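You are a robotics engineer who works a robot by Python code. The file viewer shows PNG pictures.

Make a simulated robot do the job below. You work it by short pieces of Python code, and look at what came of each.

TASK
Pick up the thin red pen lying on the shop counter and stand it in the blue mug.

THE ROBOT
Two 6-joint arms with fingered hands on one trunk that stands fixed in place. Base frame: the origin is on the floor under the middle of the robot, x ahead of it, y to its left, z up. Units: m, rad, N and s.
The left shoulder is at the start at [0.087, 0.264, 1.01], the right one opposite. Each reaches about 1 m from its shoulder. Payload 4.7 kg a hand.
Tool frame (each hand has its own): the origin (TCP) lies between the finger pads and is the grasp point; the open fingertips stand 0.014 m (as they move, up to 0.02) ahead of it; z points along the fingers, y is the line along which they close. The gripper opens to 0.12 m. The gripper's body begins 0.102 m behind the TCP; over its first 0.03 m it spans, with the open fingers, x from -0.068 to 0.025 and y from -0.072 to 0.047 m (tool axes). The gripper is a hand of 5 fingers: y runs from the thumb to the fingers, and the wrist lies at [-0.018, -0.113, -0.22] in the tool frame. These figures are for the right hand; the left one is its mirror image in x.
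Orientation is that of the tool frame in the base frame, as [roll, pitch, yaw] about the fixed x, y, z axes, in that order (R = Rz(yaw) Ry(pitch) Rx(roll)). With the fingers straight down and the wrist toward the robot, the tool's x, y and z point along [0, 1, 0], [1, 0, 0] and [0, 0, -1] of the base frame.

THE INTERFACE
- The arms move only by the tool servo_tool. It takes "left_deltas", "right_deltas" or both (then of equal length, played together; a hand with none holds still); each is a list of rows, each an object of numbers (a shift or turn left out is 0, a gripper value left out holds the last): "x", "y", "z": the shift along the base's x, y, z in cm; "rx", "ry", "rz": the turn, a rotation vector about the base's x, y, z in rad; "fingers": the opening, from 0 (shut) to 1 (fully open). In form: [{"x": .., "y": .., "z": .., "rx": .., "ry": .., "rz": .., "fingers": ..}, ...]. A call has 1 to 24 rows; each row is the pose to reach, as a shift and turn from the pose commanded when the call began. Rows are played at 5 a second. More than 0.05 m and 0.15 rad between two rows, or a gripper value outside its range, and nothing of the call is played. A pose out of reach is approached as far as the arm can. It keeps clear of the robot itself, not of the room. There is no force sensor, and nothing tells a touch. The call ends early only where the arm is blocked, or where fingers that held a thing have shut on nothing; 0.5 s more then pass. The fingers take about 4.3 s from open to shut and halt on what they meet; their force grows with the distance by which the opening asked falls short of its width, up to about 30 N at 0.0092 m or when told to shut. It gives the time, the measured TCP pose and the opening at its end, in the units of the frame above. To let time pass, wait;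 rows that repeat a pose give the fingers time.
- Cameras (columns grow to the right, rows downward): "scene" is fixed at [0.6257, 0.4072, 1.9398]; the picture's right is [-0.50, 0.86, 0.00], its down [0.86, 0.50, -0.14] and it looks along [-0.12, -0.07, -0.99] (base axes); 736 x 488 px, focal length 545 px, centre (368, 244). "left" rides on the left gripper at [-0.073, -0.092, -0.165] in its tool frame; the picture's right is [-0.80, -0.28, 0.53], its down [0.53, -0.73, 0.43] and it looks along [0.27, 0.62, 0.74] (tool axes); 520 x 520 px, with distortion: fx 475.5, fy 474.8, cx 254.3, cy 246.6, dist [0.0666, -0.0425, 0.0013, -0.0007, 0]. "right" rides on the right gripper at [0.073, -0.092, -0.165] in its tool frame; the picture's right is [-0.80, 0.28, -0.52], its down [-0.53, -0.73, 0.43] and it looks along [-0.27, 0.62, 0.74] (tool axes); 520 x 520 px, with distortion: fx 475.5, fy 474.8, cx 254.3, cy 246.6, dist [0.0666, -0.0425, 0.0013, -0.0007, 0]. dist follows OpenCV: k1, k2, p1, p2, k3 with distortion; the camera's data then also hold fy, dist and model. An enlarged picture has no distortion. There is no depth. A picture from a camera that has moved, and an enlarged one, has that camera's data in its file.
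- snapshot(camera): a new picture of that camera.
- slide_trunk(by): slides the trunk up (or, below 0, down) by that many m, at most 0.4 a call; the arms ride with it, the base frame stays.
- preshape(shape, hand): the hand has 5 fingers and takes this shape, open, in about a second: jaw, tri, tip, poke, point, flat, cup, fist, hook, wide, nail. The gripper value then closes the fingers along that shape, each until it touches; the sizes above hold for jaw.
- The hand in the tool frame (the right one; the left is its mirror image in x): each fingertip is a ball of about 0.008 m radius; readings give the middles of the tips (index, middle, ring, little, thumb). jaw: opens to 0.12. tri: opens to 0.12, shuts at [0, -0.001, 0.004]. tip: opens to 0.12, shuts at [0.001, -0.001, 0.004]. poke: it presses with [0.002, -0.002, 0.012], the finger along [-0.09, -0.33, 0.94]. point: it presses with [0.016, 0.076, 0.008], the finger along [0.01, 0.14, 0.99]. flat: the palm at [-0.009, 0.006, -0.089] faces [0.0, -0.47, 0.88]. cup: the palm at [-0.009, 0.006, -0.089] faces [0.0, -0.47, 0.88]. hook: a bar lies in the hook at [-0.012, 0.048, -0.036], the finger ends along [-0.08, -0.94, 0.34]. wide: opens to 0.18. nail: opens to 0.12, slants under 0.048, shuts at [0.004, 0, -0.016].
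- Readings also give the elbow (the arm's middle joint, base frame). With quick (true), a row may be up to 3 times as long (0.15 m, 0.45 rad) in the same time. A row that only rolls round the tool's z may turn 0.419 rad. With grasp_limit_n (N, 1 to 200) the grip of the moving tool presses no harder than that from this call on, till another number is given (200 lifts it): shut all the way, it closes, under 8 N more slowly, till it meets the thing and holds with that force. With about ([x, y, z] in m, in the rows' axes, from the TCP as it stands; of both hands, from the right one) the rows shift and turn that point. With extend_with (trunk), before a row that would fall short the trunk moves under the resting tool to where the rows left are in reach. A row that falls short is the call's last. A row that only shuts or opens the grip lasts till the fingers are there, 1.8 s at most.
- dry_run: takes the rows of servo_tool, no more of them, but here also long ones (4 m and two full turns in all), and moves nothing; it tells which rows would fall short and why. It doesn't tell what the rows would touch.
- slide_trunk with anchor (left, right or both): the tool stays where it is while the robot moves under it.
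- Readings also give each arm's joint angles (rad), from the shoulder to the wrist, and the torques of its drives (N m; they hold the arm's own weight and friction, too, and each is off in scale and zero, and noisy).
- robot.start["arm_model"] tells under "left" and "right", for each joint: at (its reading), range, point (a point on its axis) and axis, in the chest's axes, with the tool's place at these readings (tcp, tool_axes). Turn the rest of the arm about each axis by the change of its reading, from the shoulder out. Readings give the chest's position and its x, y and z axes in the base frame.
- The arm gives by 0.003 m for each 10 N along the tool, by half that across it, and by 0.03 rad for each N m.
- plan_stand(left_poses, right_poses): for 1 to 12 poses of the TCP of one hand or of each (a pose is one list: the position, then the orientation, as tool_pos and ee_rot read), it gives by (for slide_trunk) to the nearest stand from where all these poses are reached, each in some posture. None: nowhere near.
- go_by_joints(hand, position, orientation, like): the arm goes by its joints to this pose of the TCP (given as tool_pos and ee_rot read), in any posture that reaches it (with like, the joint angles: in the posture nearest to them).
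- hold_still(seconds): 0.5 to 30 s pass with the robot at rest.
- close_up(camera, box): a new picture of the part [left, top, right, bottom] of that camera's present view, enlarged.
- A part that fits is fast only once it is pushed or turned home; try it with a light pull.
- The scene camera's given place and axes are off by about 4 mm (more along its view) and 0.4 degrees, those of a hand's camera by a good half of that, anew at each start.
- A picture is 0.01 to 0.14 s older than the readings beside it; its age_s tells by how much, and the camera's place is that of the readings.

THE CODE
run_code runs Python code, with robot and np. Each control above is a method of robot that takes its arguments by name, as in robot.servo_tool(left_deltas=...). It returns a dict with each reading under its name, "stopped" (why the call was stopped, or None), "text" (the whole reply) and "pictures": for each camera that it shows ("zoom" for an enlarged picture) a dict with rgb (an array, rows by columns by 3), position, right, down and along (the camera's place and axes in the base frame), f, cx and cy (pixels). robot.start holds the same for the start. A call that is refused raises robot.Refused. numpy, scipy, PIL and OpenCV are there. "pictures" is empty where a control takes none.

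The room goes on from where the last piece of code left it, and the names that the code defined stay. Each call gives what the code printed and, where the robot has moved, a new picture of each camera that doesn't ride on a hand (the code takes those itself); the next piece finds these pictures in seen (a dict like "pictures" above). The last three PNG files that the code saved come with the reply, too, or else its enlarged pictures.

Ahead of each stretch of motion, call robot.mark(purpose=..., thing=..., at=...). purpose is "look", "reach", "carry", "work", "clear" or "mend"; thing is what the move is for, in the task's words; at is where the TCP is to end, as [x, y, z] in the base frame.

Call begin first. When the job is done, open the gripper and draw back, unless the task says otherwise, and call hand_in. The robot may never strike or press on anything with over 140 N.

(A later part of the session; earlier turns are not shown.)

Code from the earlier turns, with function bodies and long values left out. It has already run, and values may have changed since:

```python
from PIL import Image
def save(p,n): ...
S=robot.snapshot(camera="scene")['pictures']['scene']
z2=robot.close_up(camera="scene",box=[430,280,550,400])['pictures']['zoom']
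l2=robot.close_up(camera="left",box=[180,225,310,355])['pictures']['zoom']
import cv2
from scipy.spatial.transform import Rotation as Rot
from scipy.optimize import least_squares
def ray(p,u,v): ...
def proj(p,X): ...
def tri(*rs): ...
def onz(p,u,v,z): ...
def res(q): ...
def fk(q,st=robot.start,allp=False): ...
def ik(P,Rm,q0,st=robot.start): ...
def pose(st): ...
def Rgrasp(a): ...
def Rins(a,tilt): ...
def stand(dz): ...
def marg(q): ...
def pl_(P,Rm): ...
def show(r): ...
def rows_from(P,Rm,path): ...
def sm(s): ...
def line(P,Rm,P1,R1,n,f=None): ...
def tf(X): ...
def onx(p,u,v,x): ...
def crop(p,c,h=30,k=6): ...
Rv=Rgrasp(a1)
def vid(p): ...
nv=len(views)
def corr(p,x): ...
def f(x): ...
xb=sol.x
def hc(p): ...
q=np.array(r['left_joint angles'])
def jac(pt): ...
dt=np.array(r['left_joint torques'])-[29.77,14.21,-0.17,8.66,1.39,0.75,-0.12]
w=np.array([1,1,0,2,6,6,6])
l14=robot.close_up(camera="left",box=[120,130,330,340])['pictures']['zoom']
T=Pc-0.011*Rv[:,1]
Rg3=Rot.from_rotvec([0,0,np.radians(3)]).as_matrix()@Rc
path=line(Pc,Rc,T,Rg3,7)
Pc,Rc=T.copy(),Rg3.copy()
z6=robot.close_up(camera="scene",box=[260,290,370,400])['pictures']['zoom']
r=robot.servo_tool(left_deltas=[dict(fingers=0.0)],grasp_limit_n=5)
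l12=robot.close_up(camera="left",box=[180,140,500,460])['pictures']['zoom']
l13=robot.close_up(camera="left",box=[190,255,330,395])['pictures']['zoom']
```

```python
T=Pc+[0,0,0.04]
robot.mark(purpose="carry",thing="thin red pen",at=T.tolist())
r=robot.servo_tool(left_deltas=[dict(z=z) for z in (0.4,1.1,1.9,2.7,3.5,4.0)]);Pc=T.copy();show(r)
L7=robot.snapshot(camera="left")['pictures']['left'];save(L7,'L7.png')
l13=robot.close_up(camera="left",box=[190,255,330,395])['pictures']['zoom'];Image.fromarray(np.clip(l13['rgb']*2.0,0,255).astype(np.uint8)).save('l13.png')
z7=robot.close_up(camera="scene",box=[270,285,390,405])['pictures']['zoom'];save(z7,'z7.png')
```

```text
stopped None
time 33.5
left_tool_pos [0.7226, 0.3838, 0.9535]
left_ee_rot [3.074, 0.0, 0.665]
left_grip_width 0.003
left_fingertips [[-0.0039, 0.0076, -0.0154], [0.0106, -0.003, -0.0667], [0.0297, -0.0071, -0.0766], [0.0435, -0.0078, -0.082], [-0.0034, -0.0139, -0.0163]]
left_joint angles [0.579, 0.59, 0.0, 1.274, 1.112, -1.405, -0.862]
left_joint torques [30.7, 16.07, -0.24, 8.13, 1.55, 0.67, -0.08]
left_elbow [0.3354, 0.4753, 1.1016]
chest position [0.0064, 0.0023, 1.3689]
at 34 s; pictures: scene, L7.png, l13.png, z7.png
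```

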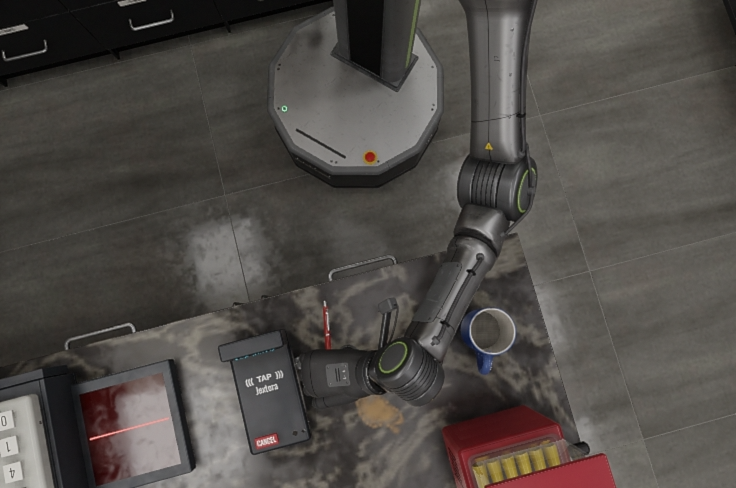

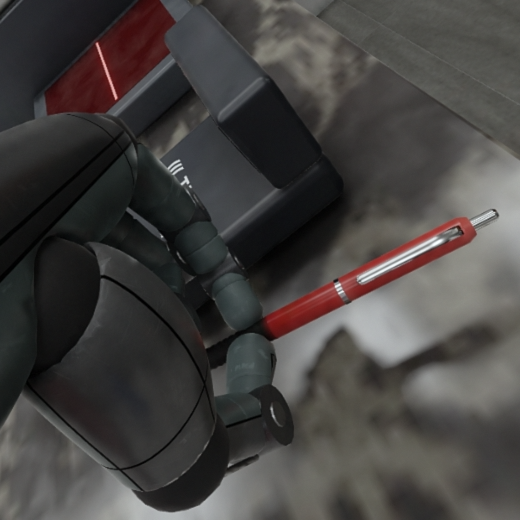

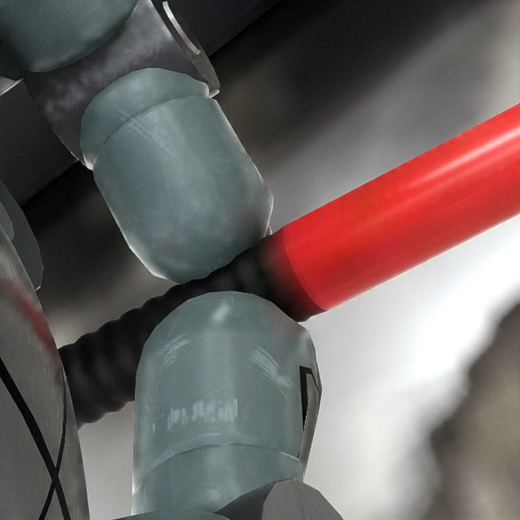

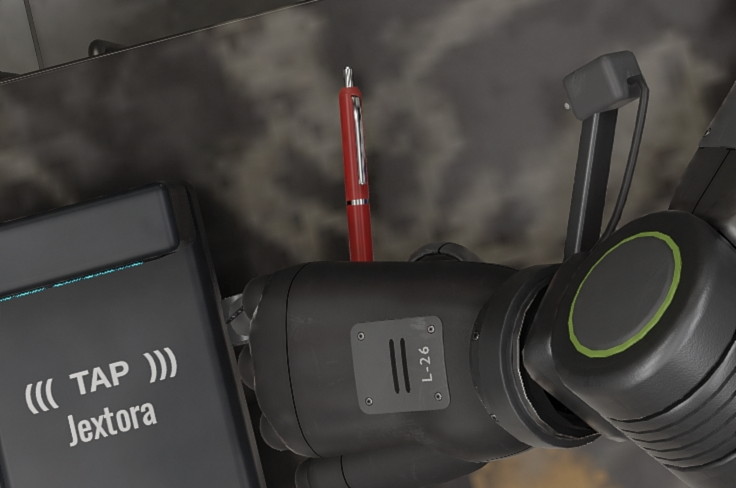

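```python
P,Rm=pose(r)
pen={}
for n,a,b in [('button',(348,67),(496,213)),('neck',(349,88),(473,225)),('ring',(358,202),(343,292))]:
    X,e=tri(ray(corr(z7,xb),*a),ray(hc(L7),*b));pen[n]=tf(X);print(n,X,np.round(e,4),tf(X))
print(np.linalg.norm(pen['ring']-pen['button']))
# mug rim: white ring's middle line
def ringpts(p,c,rr):
    im=p['rgb'].astype(float);out=[]
    from scipy.ndimage import map_coordinates as mc
    for a in np.linspace(0,2*np.pi,48,endpoint=False):
        t=np.arange(*rr,0.5);u=c[0]+t*np.cos(a);v=c[1]+t*np.sin(a)
        R_=mc(im[...,0],[v,u],order=1);B_=mc(im[...,2],[v,u],order=1)
        k=np.where((B_-R_)>25)[0]
        if len(k): out.append((u[k[0]],v[k[0]]))
    return out
pz=ringpts(z2,(379,209),(80,105));pl=ringpts(l2,(196,235),(95,150))
def res(q):
    o=[]
    for p,pts in ((corr(z2,xb),pz),(corr(l2,xb),pl)):
        for u,v in pts: X=onz(p,u,v,q[2]); o.append(np.linalg.norm(X[:2]-q[:2])-q[3])
    return o
s=least_squares(res,[0.535,0.6,1.02,0.04],loss='soft_l1',f_scale=0.001);MUG=s.x;print(MUG,np.std(s.fun),len(pz),len(pl))
for z in (0.925,0.93,0.94): print(z,[np.linalg.norm(onz(corr(z2,xb),*uv,z)[:2]-MUG[:2]) for uv in ((408,205),(345,128),(345,278),(390,152))])
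print('redbox',[onz(S,*uv,1.05) for uv in ((443,428),(523,407),(565,430))])
```

```text
button [0.6366 0.3276 0.961 ] [0.0002 0.0002] [-0.1023 -0.0083 -0.0081]
neck [0.6437 0.3324 0.9609] [0.0007 0.0007] [-0.0938 -0.0077 -0.0079]
ring [0.6847 0.3615 0.9621] [0.0001 0.0001] [-0.0436 -0.0052 -0.009 ]
0.058825792254428966
[0.5369 0.6002 1.0143 0.0382] 0.0003910663334072722 48 48
0.925 [np.float64(0.033937925207138446), np.float64(0.03444200468410931), np.float64(0.03358425520323652), np.float64(0.035128231119076946)]
0.93 [np.float64(0.03273160155895371), np.float64(0.03418905004135616), np.float64(0.03320319901108548), np.float64(0.0342422641138764)]
0.94 [np.float64(0.030319479265483062), np.float64(0.03377951456329639), np.float64(0.03253747300571277), np.float64(0.03252384826262498)]
redbox [array([0.7099, 0.5927, 1.05  ]), array([0.6183, 0.6866, 1.05  ]), array([0.6161, 0.7602, 1.05  ])]
at 34 s; pictures: none, as the robot has not moved
```

```python
E=pen['button'];ah=np.radians(68);hd=np.array([np.cos(ah),np.sin(ah),0])
Ri=Rins(ah,np.radians(71))
Eab=np.array([*MUG[:2],1.04])-0.006*hd
Pa=Eab-Ri@E;print(Pa)
n=22;v=Rot.from_matrix(Ri@Rc.T).as_rotvec();path=[]
for i in range(1,n+1):
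    s=i/n;p=Pc+(Pa-Pc)*sm(np.clip((s-0.08)/0.92,0,1));p[2]=Pc[2]+(Pa[2]-Pc[2])*sm(min(1,s/0.75))
    path.append((p,Rot.from_rotvec(v*sm(s)).as_matrix()@Rc,None))
q=r['left_joint angles'];M=np.array(MUG[:3])
for p,rm,_ in path[1::2]:
    q,e=ik(p,rm,q,r);pts=fk(q,r,True)[2]
    seg=pts[3]+np.linspace(0,1,20)[:,None]*(pts[5]-pts[3])
    print(np.round(p+rm@E,3),np.round(p+rm@[-.073,-.092,-.165],3),np.round(pts[3],2),round(np.linalg.norm(seg-M,axis=1).min(),3),np.round(q,2),round(e,4))
rows=rows_from(Pc,Rc,path)
Pf=np.array([*MUG[:2],0.936])-0.02*hd-Ri@E
print(robot.dry_run(left_deltas=rows+rows_from(Pc,Rc,[(Pf,Ri,None)]))['text'])
```

```text
[0.5577 0.6295 1.1341]
[0.638 0.326 0.966] [0.599 0.415 1.118] [0.33 0.48 1.1 ] 0.173 [ 0.58  0.59  0.    1.3   1.08 -1.4  -0.84] 0.0
[0.634 0.332 0.977] [0.586 0.408 1.133] [0.32 0.49 1.09] 0.184 [ 0.55  0.61  0.    1.42  1.02 -1.4  -0.77] 0.0
[0.625 0.348 0.993] [0.562 0.407 1.152] [0.3  0.51 1.09] 0.2 [ 0.5   0.65  0.    1.59  0.93 -1.41 -0.68] 0.0
[0.611 0.374 1.011] [0.533 0.409 1.169] [0.28 0.53 1.1 ] 0.222 [ 0.45  0.72  0.    1.76  0.83 -1.42 -0.59] 0.0
[0.597 0.408 1.028] [0.503 0.416 1.181] [0.25 0.56 1.11] 0.249 [ 0.39  0.79  0.    1.92  0.71 -1.42 -0.52] 0.0
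[0.581 0.447 1.042] [0.474 0.427 1.185] [0.22 0.58 1.12] 0.275 [ 0.32  0.87  0.    2.05  0.58 -1.41 -0.45] 0.0
[0.567 0.489 1.051] [0.449 0.443 1.179] [0.19 0.61 1.13] 0.297 [ 0.23  0.94  0.    2.15  0.43 -1.38 -0.39] 0.0
[0.555 0.529 1.051] [0.43  0.461 1.162] [0.15 0.62 1.14] 0.305 [ 0.14  0.99  0.    2.21  0.27 -1.32 -0.34] 0.0
[0.544 0.563 1.045] [0.416 0.479 1.14 ] [0.12 0.63 1.14] 0.299 [ 0.05  1.    0.    2.23  0.1  -1.26 -0.3 ] 0.0
[0.537 0.586 1.041] [0.408 0.492 1.125] [0.1  0.63 1.14] 0.291 [-0.01  1.    0.    2.23 -0.01 -1.22 -0.26] 0.0
[0.535 0.595 1.04 ] [0.405 0.497 1.119] [0.09 0.63 1.14] 0.287 [-0.03  1.    0.    2.22 -0.06 -1.2  -0.25] 0.0
every row is in reach
left fingertips at the last pose, as now bent (base frame): [[0.552, 0.601, 1.031], [0.526, 0.563, 1.062], [0.522, 0.563, 1.084], [0.521, 0.562, 1.099], [0.532, 0.607, 1.033]]
at 34 s; pictures: scene
```

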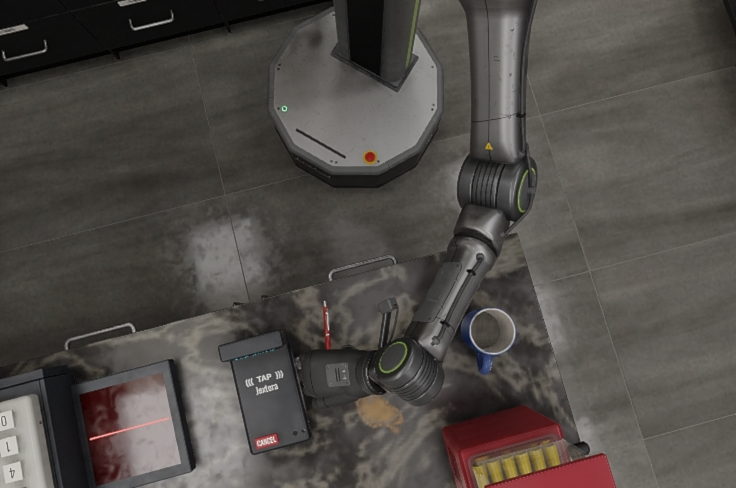

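```python
robot.mark(purpose="carry",thing="thin red pen",at=Pa.tolist())
r=robot.servo_tool(left_deltas=rows);Pc,Rc=Pa.copy(),Ri.copy();show(r)
L8=robot.snapshot(camera="left")['pictures']['left'];save(L8,'L8.png')
z8=robot.close_up(camera="scene",box=[430,280,560,400])['pictures']['zoom'];save(z8,'z8.png')
```

```text
stopped None
time 38.3
left_tool_pos [0.5577, 0.6306, 1.1339]
left_ee_rot [3.141, -1.238, 1.185]
left_grip_width 0.003
left_fingertips [[-0.0039, 0.0076, -0.0154], [0.0106, -0.003, -0.0667], [0.0297, -0.0071, -0.0766], [0.0435, -0.0078, -0.082], [-0.0034, -0.0139, -0.0163]]
left_joint angles [-0.033, 1.009, 0.0, 2.238, -0.056, -1.208, -0.248]
left_joint torques [11.45, 19.56, -0.14, 5.28, -1.96, 0.8, -0.02]
left_elbow [0.0895, 0.6263, 1.1414]
chest position [0.0056, 0.0031, 1.3685]
at 38 s; pictures: scene, L8.png, z8.png
```

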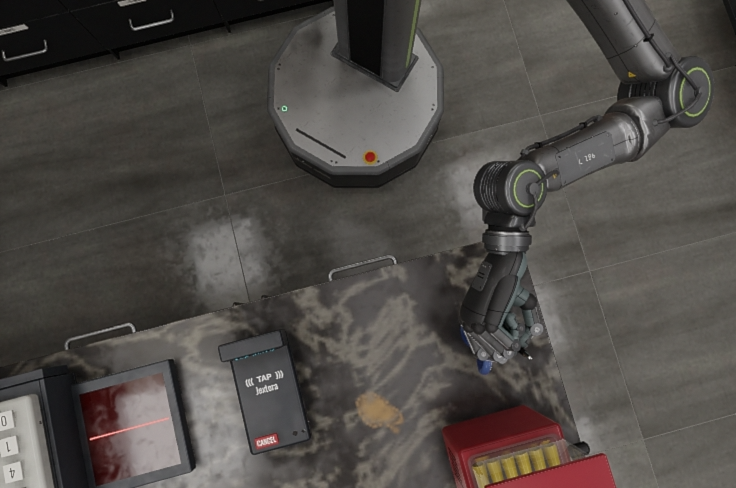

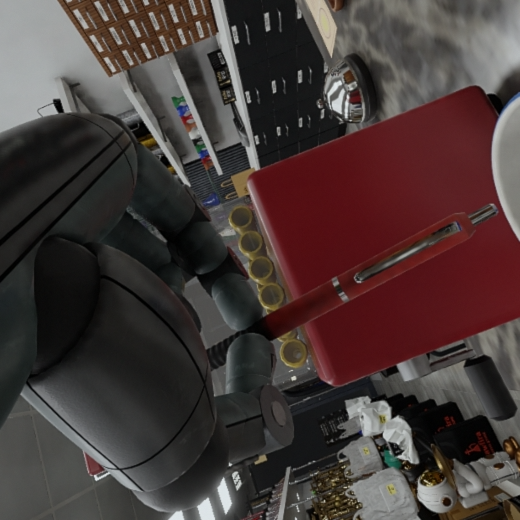

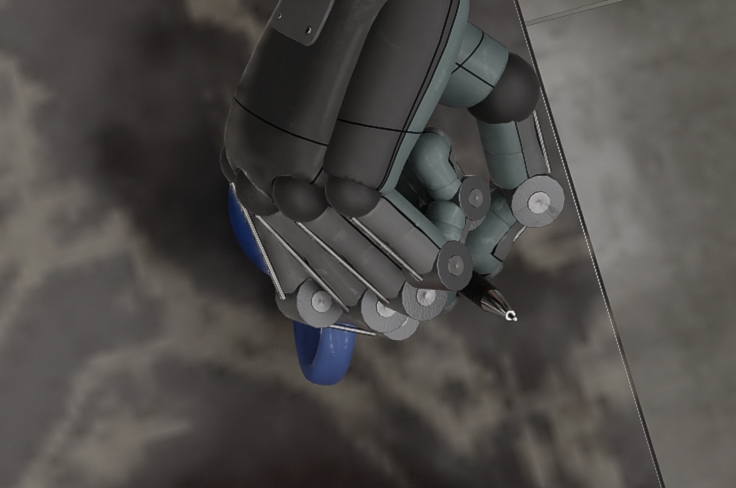

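```python
P,Rm=pose(r)
def overlay(p,n):
    im=p['rgb'].copy();t=np.linspace(0,2*np.pi,60)
    for u in proj(hc(p),np.c_[MUG[0]+MUG[3]*np.cos(t),MUG[1]+MUG[3]*np.sin(t),0*t+MUG[2]]): cv2.circle(im,(int(u[0]),int(u[1])),2,(0,255,0),-1)
    u=proj(hc(p),P+Rm@E)[0];cv2.circle(im,(int(u[0]),int(u[1])),3,(255,255,0),-1)
    Image.fromarray(im).save(n)
overlay(robot.close_up(camera="left",box=[340,75,520,255])['pictures']['zoom'],'o.png')
print(P+Rm@E,onz(z8,325,385,0.99),onz(z2,345,385,0.99))
```

```text
[0.5345 0.5957 1.0398] [0.6036 0.6238 0.99  ] [0.6037 0.6236 0.99  ]
at 38 s; pictures: o.png
```

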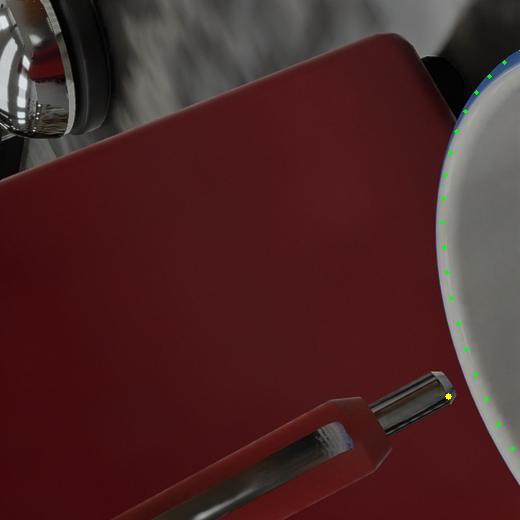

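```python
Pf=np.array([*MUG[:2],0.935])-0.019*hd-Ri@E
robot.mark(purpose="carry",thing="thin red pen",at=Pf.tolist())
r=robot.servo_tool(left_deltas=rows_from(Pc,Rc,line(Pc,Rc,Pf,Ri,12)));Pc=Pf.copy();print(Pf);show(r)
P,Rm=pose(r);print(P+Rm@E)
overlay(robot.snapshot(camera="left")['pictures']['left'],'o.png')
z8=robot.close_up(camera="scene",box=[430,280,550,400])['pictures']['zoom'];save(z8,'z8.png')
```

```text
[0.5529 0.6175 1.0291]
stopped None
time 41.5
left_tool_pos [0.5517, 0.6173, 1.029]
left_ee_rot [3.141, -1.238, 1.185]
left_grip_width 0.003
left_fingertips [[-0.0039, 0.0076, -0.0154], [0.0106, -0.003, -0.0667], [0.0297, -0.0071, -0.0766], [0.0435, -0.0078, -0.082], [-0.0034, -0.0139, -0.0163]]
left_joint angles [-0.11, 0.731, 0.0, 2.101, -0.265, -0.993, -0.347]
left_joint torques [10.9, 17.0, -0.06, 7.91, -1.44, 1.0, -0.02]
left_elbow [0.0558, 0.5509, 1.0491]
chest position [0.0055, 0.0027, 1.3685]
[0.5285 0.5824 0.9349]
at 41 s; pictures: scene, o.png, z8.png
```

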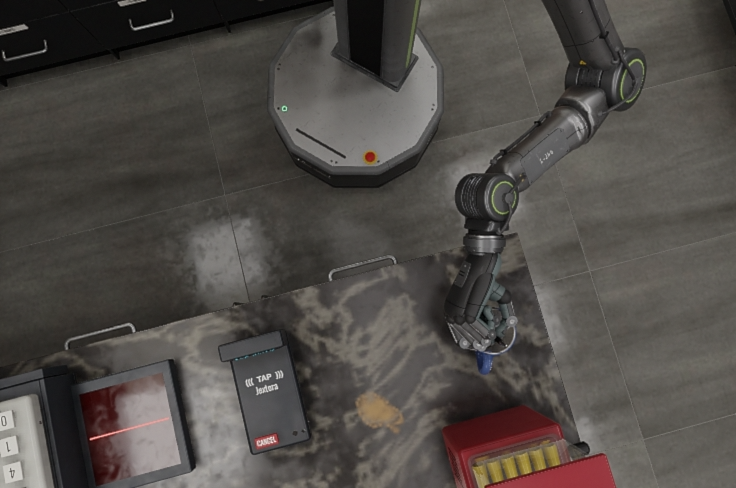

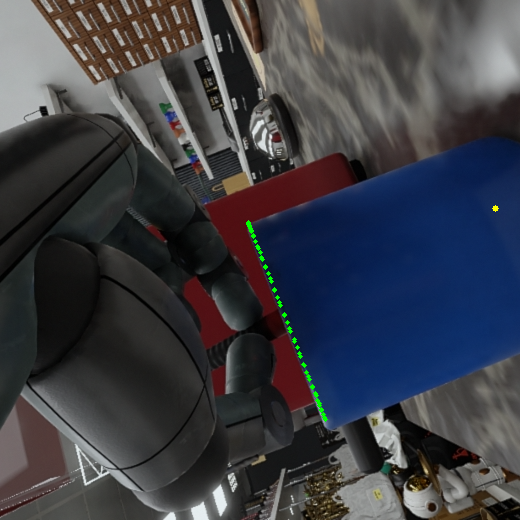

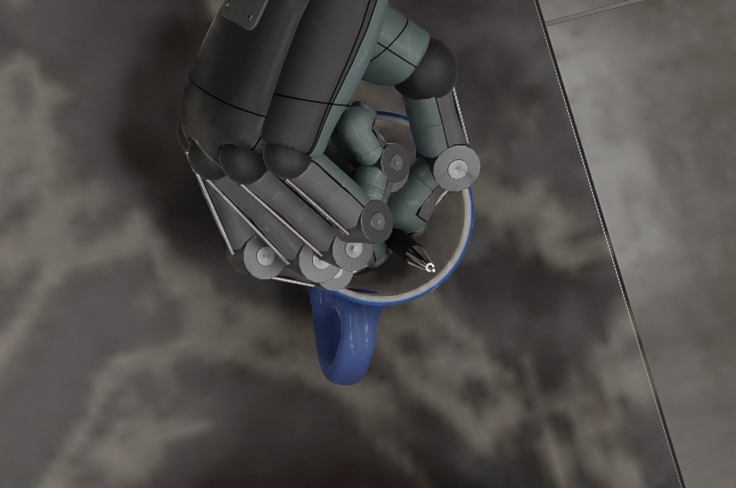

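```python
T=Pc+[0,0,-0.004]
robot.mark(purpose="clear",thing="thin red pen",at=T.tolist())
r=robot.servo_tool(left_deltas=[dict(z=-0.2),dict(z=-0.4),dict(z=-0.4,fingers=0.3)]);Pc=T.copy();show(r)
save(robot.snapshot(camera="left")['pictures']['left'],'o.png')
z8=robot.close_up(camera="scene",box=[430,280,550,400])['pictures']['zoom'];save(z8,'z8.png')
```

```text
stopped None
time 43.6
left_tool_pos [0.5515, 0.6185, 1.0267]
left_ee_rot [3.141, -1.238, 1.185]
left_grip_width 0.0354
left_fingertips [[-0.0023, 0.0264, -0.0147], [0.0096, -0.0047, -0.0569], [0.0307, -0.008, -0.066], [0.0429, -0.0108, -0.0744], [-0.002, -0.0282, -0.0159]]
left_joint angles [-0.112, 0.723, 0.0, 2.094, -0.272, -0.983, -0.347]
left_joint torques [9.99, 16.7, -0.07, 7.76, -1.52, 0.83, -0.01]
left_elbow [0.0546, 0.5504, 1.0493]
chest position [0.0055, 0.0027, 1.3685]
at 44 s; pictures: scene, o.png, z8.png
```

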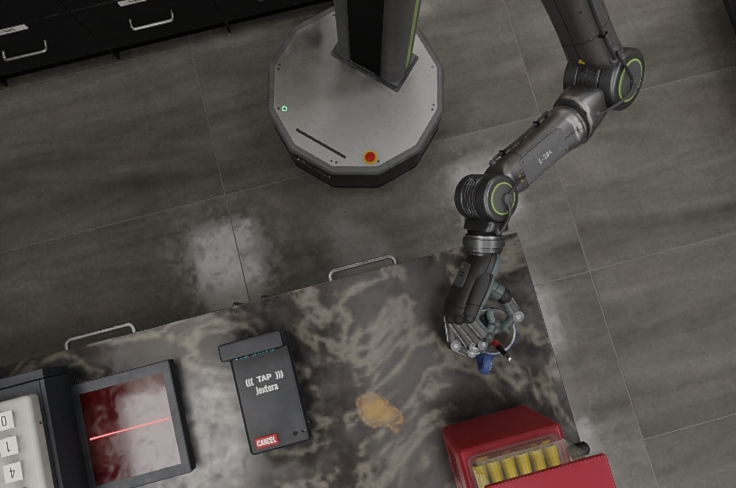

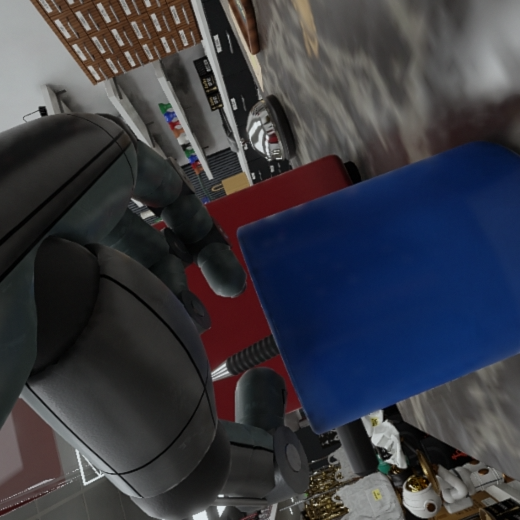

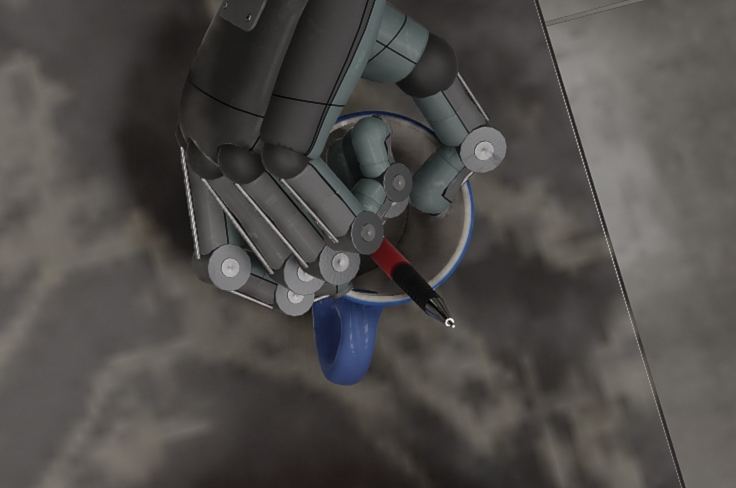

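```python
T=np.array([0.53,0.50,1.15]);Rt=Rins(np.radians(62),np.radians(60))
path=line(Pc,Rc,T,Rt,14)
path=[(p,rm,0.3 if i<3 else 1.0) for i,(p,rm,_) in enumerate(path)]
rows=rows_from(Pc,Rc,path)
t=robot.dry_run(left_deltas=rows)['text'];print(t)
if 'every row is in reach' in t:
    robot.mark(purpose="clear",thing="thin red pen",at=T.tolist())
    r=robot.servo_tool(left_deltas=rows);Pc,Rc=T.copy(),Rt.copy();show(r)
    save(robot.close_up(camera="scene",box=[430,280,550,400])['pictures']['zoom'],'z8.png')
    save(robot.close_up(camera="scene",box=[205,320,345,460])['pictures']['zoom'],'z6.png')
```

```text
every row is in reach
left fingertips at the last pose, as now bent (base frame): [[0.546, 0.476, 1.156], [0.504, 0.464, 1.187], [0.502, 0.467, 1.209], [0.5, 0.468, 1.225], [0.498, 0.501, 1.157]]
stopped None
time 47.1
left_tool_pos [0.5302, 0.5012, 1.1506]
left_ee_rot [-3.138, -1.048, 1.075]
left_grip_width 0.116
left_fingertips [[0.0006, 0.063, 0.0057], [0.0096, -0.0047, -0.0569], [0.0307, -0.008, -0.066], [0.0419, -0.0103, -0.0738], [0.0, -0.0687, 0.003]]
left_joint angles [0.126, 0.829, 0.0, 2.52, 0.122, -1.595, -0.386]
left_joint torques [12.81, 16.5, 0.1, 4.64, -1.48, 0.95, -0.05]
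left_elbow [0.15, 0.581, 1.086]
chest position [0.0058, 0.0026, 1.3685]
at 47 s; pictures: scene, z8.png, z6.png
```

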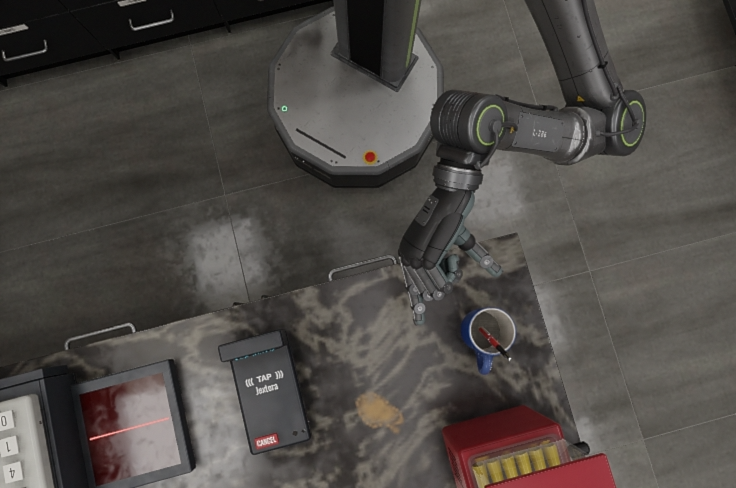

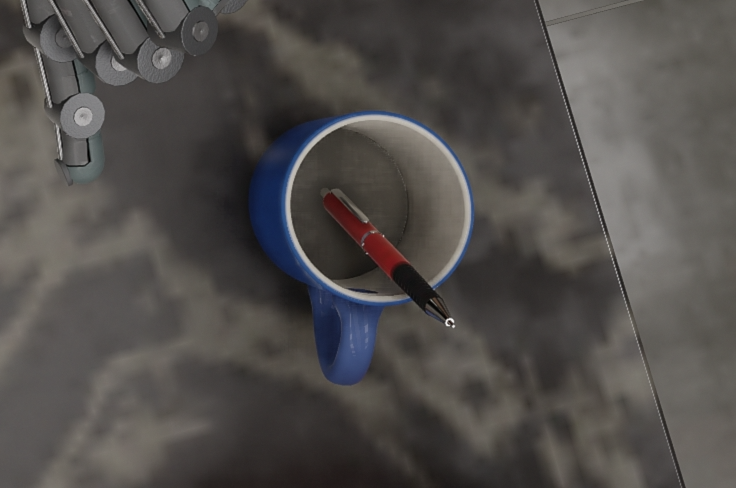

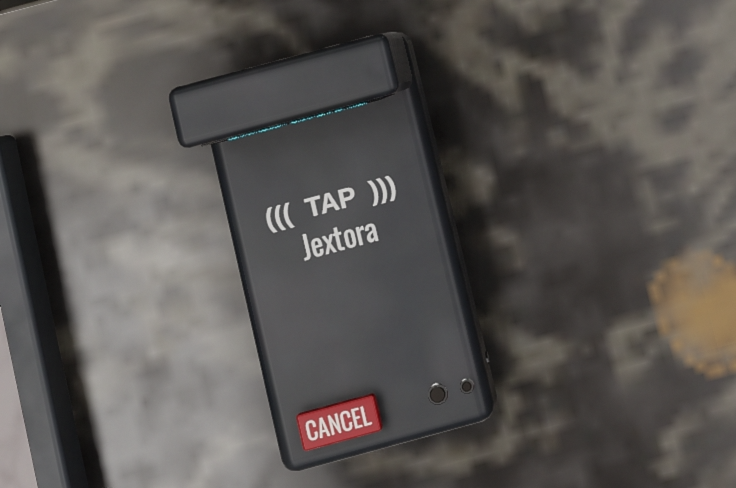

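Request:
hand_in()

```text
Handed in.
```

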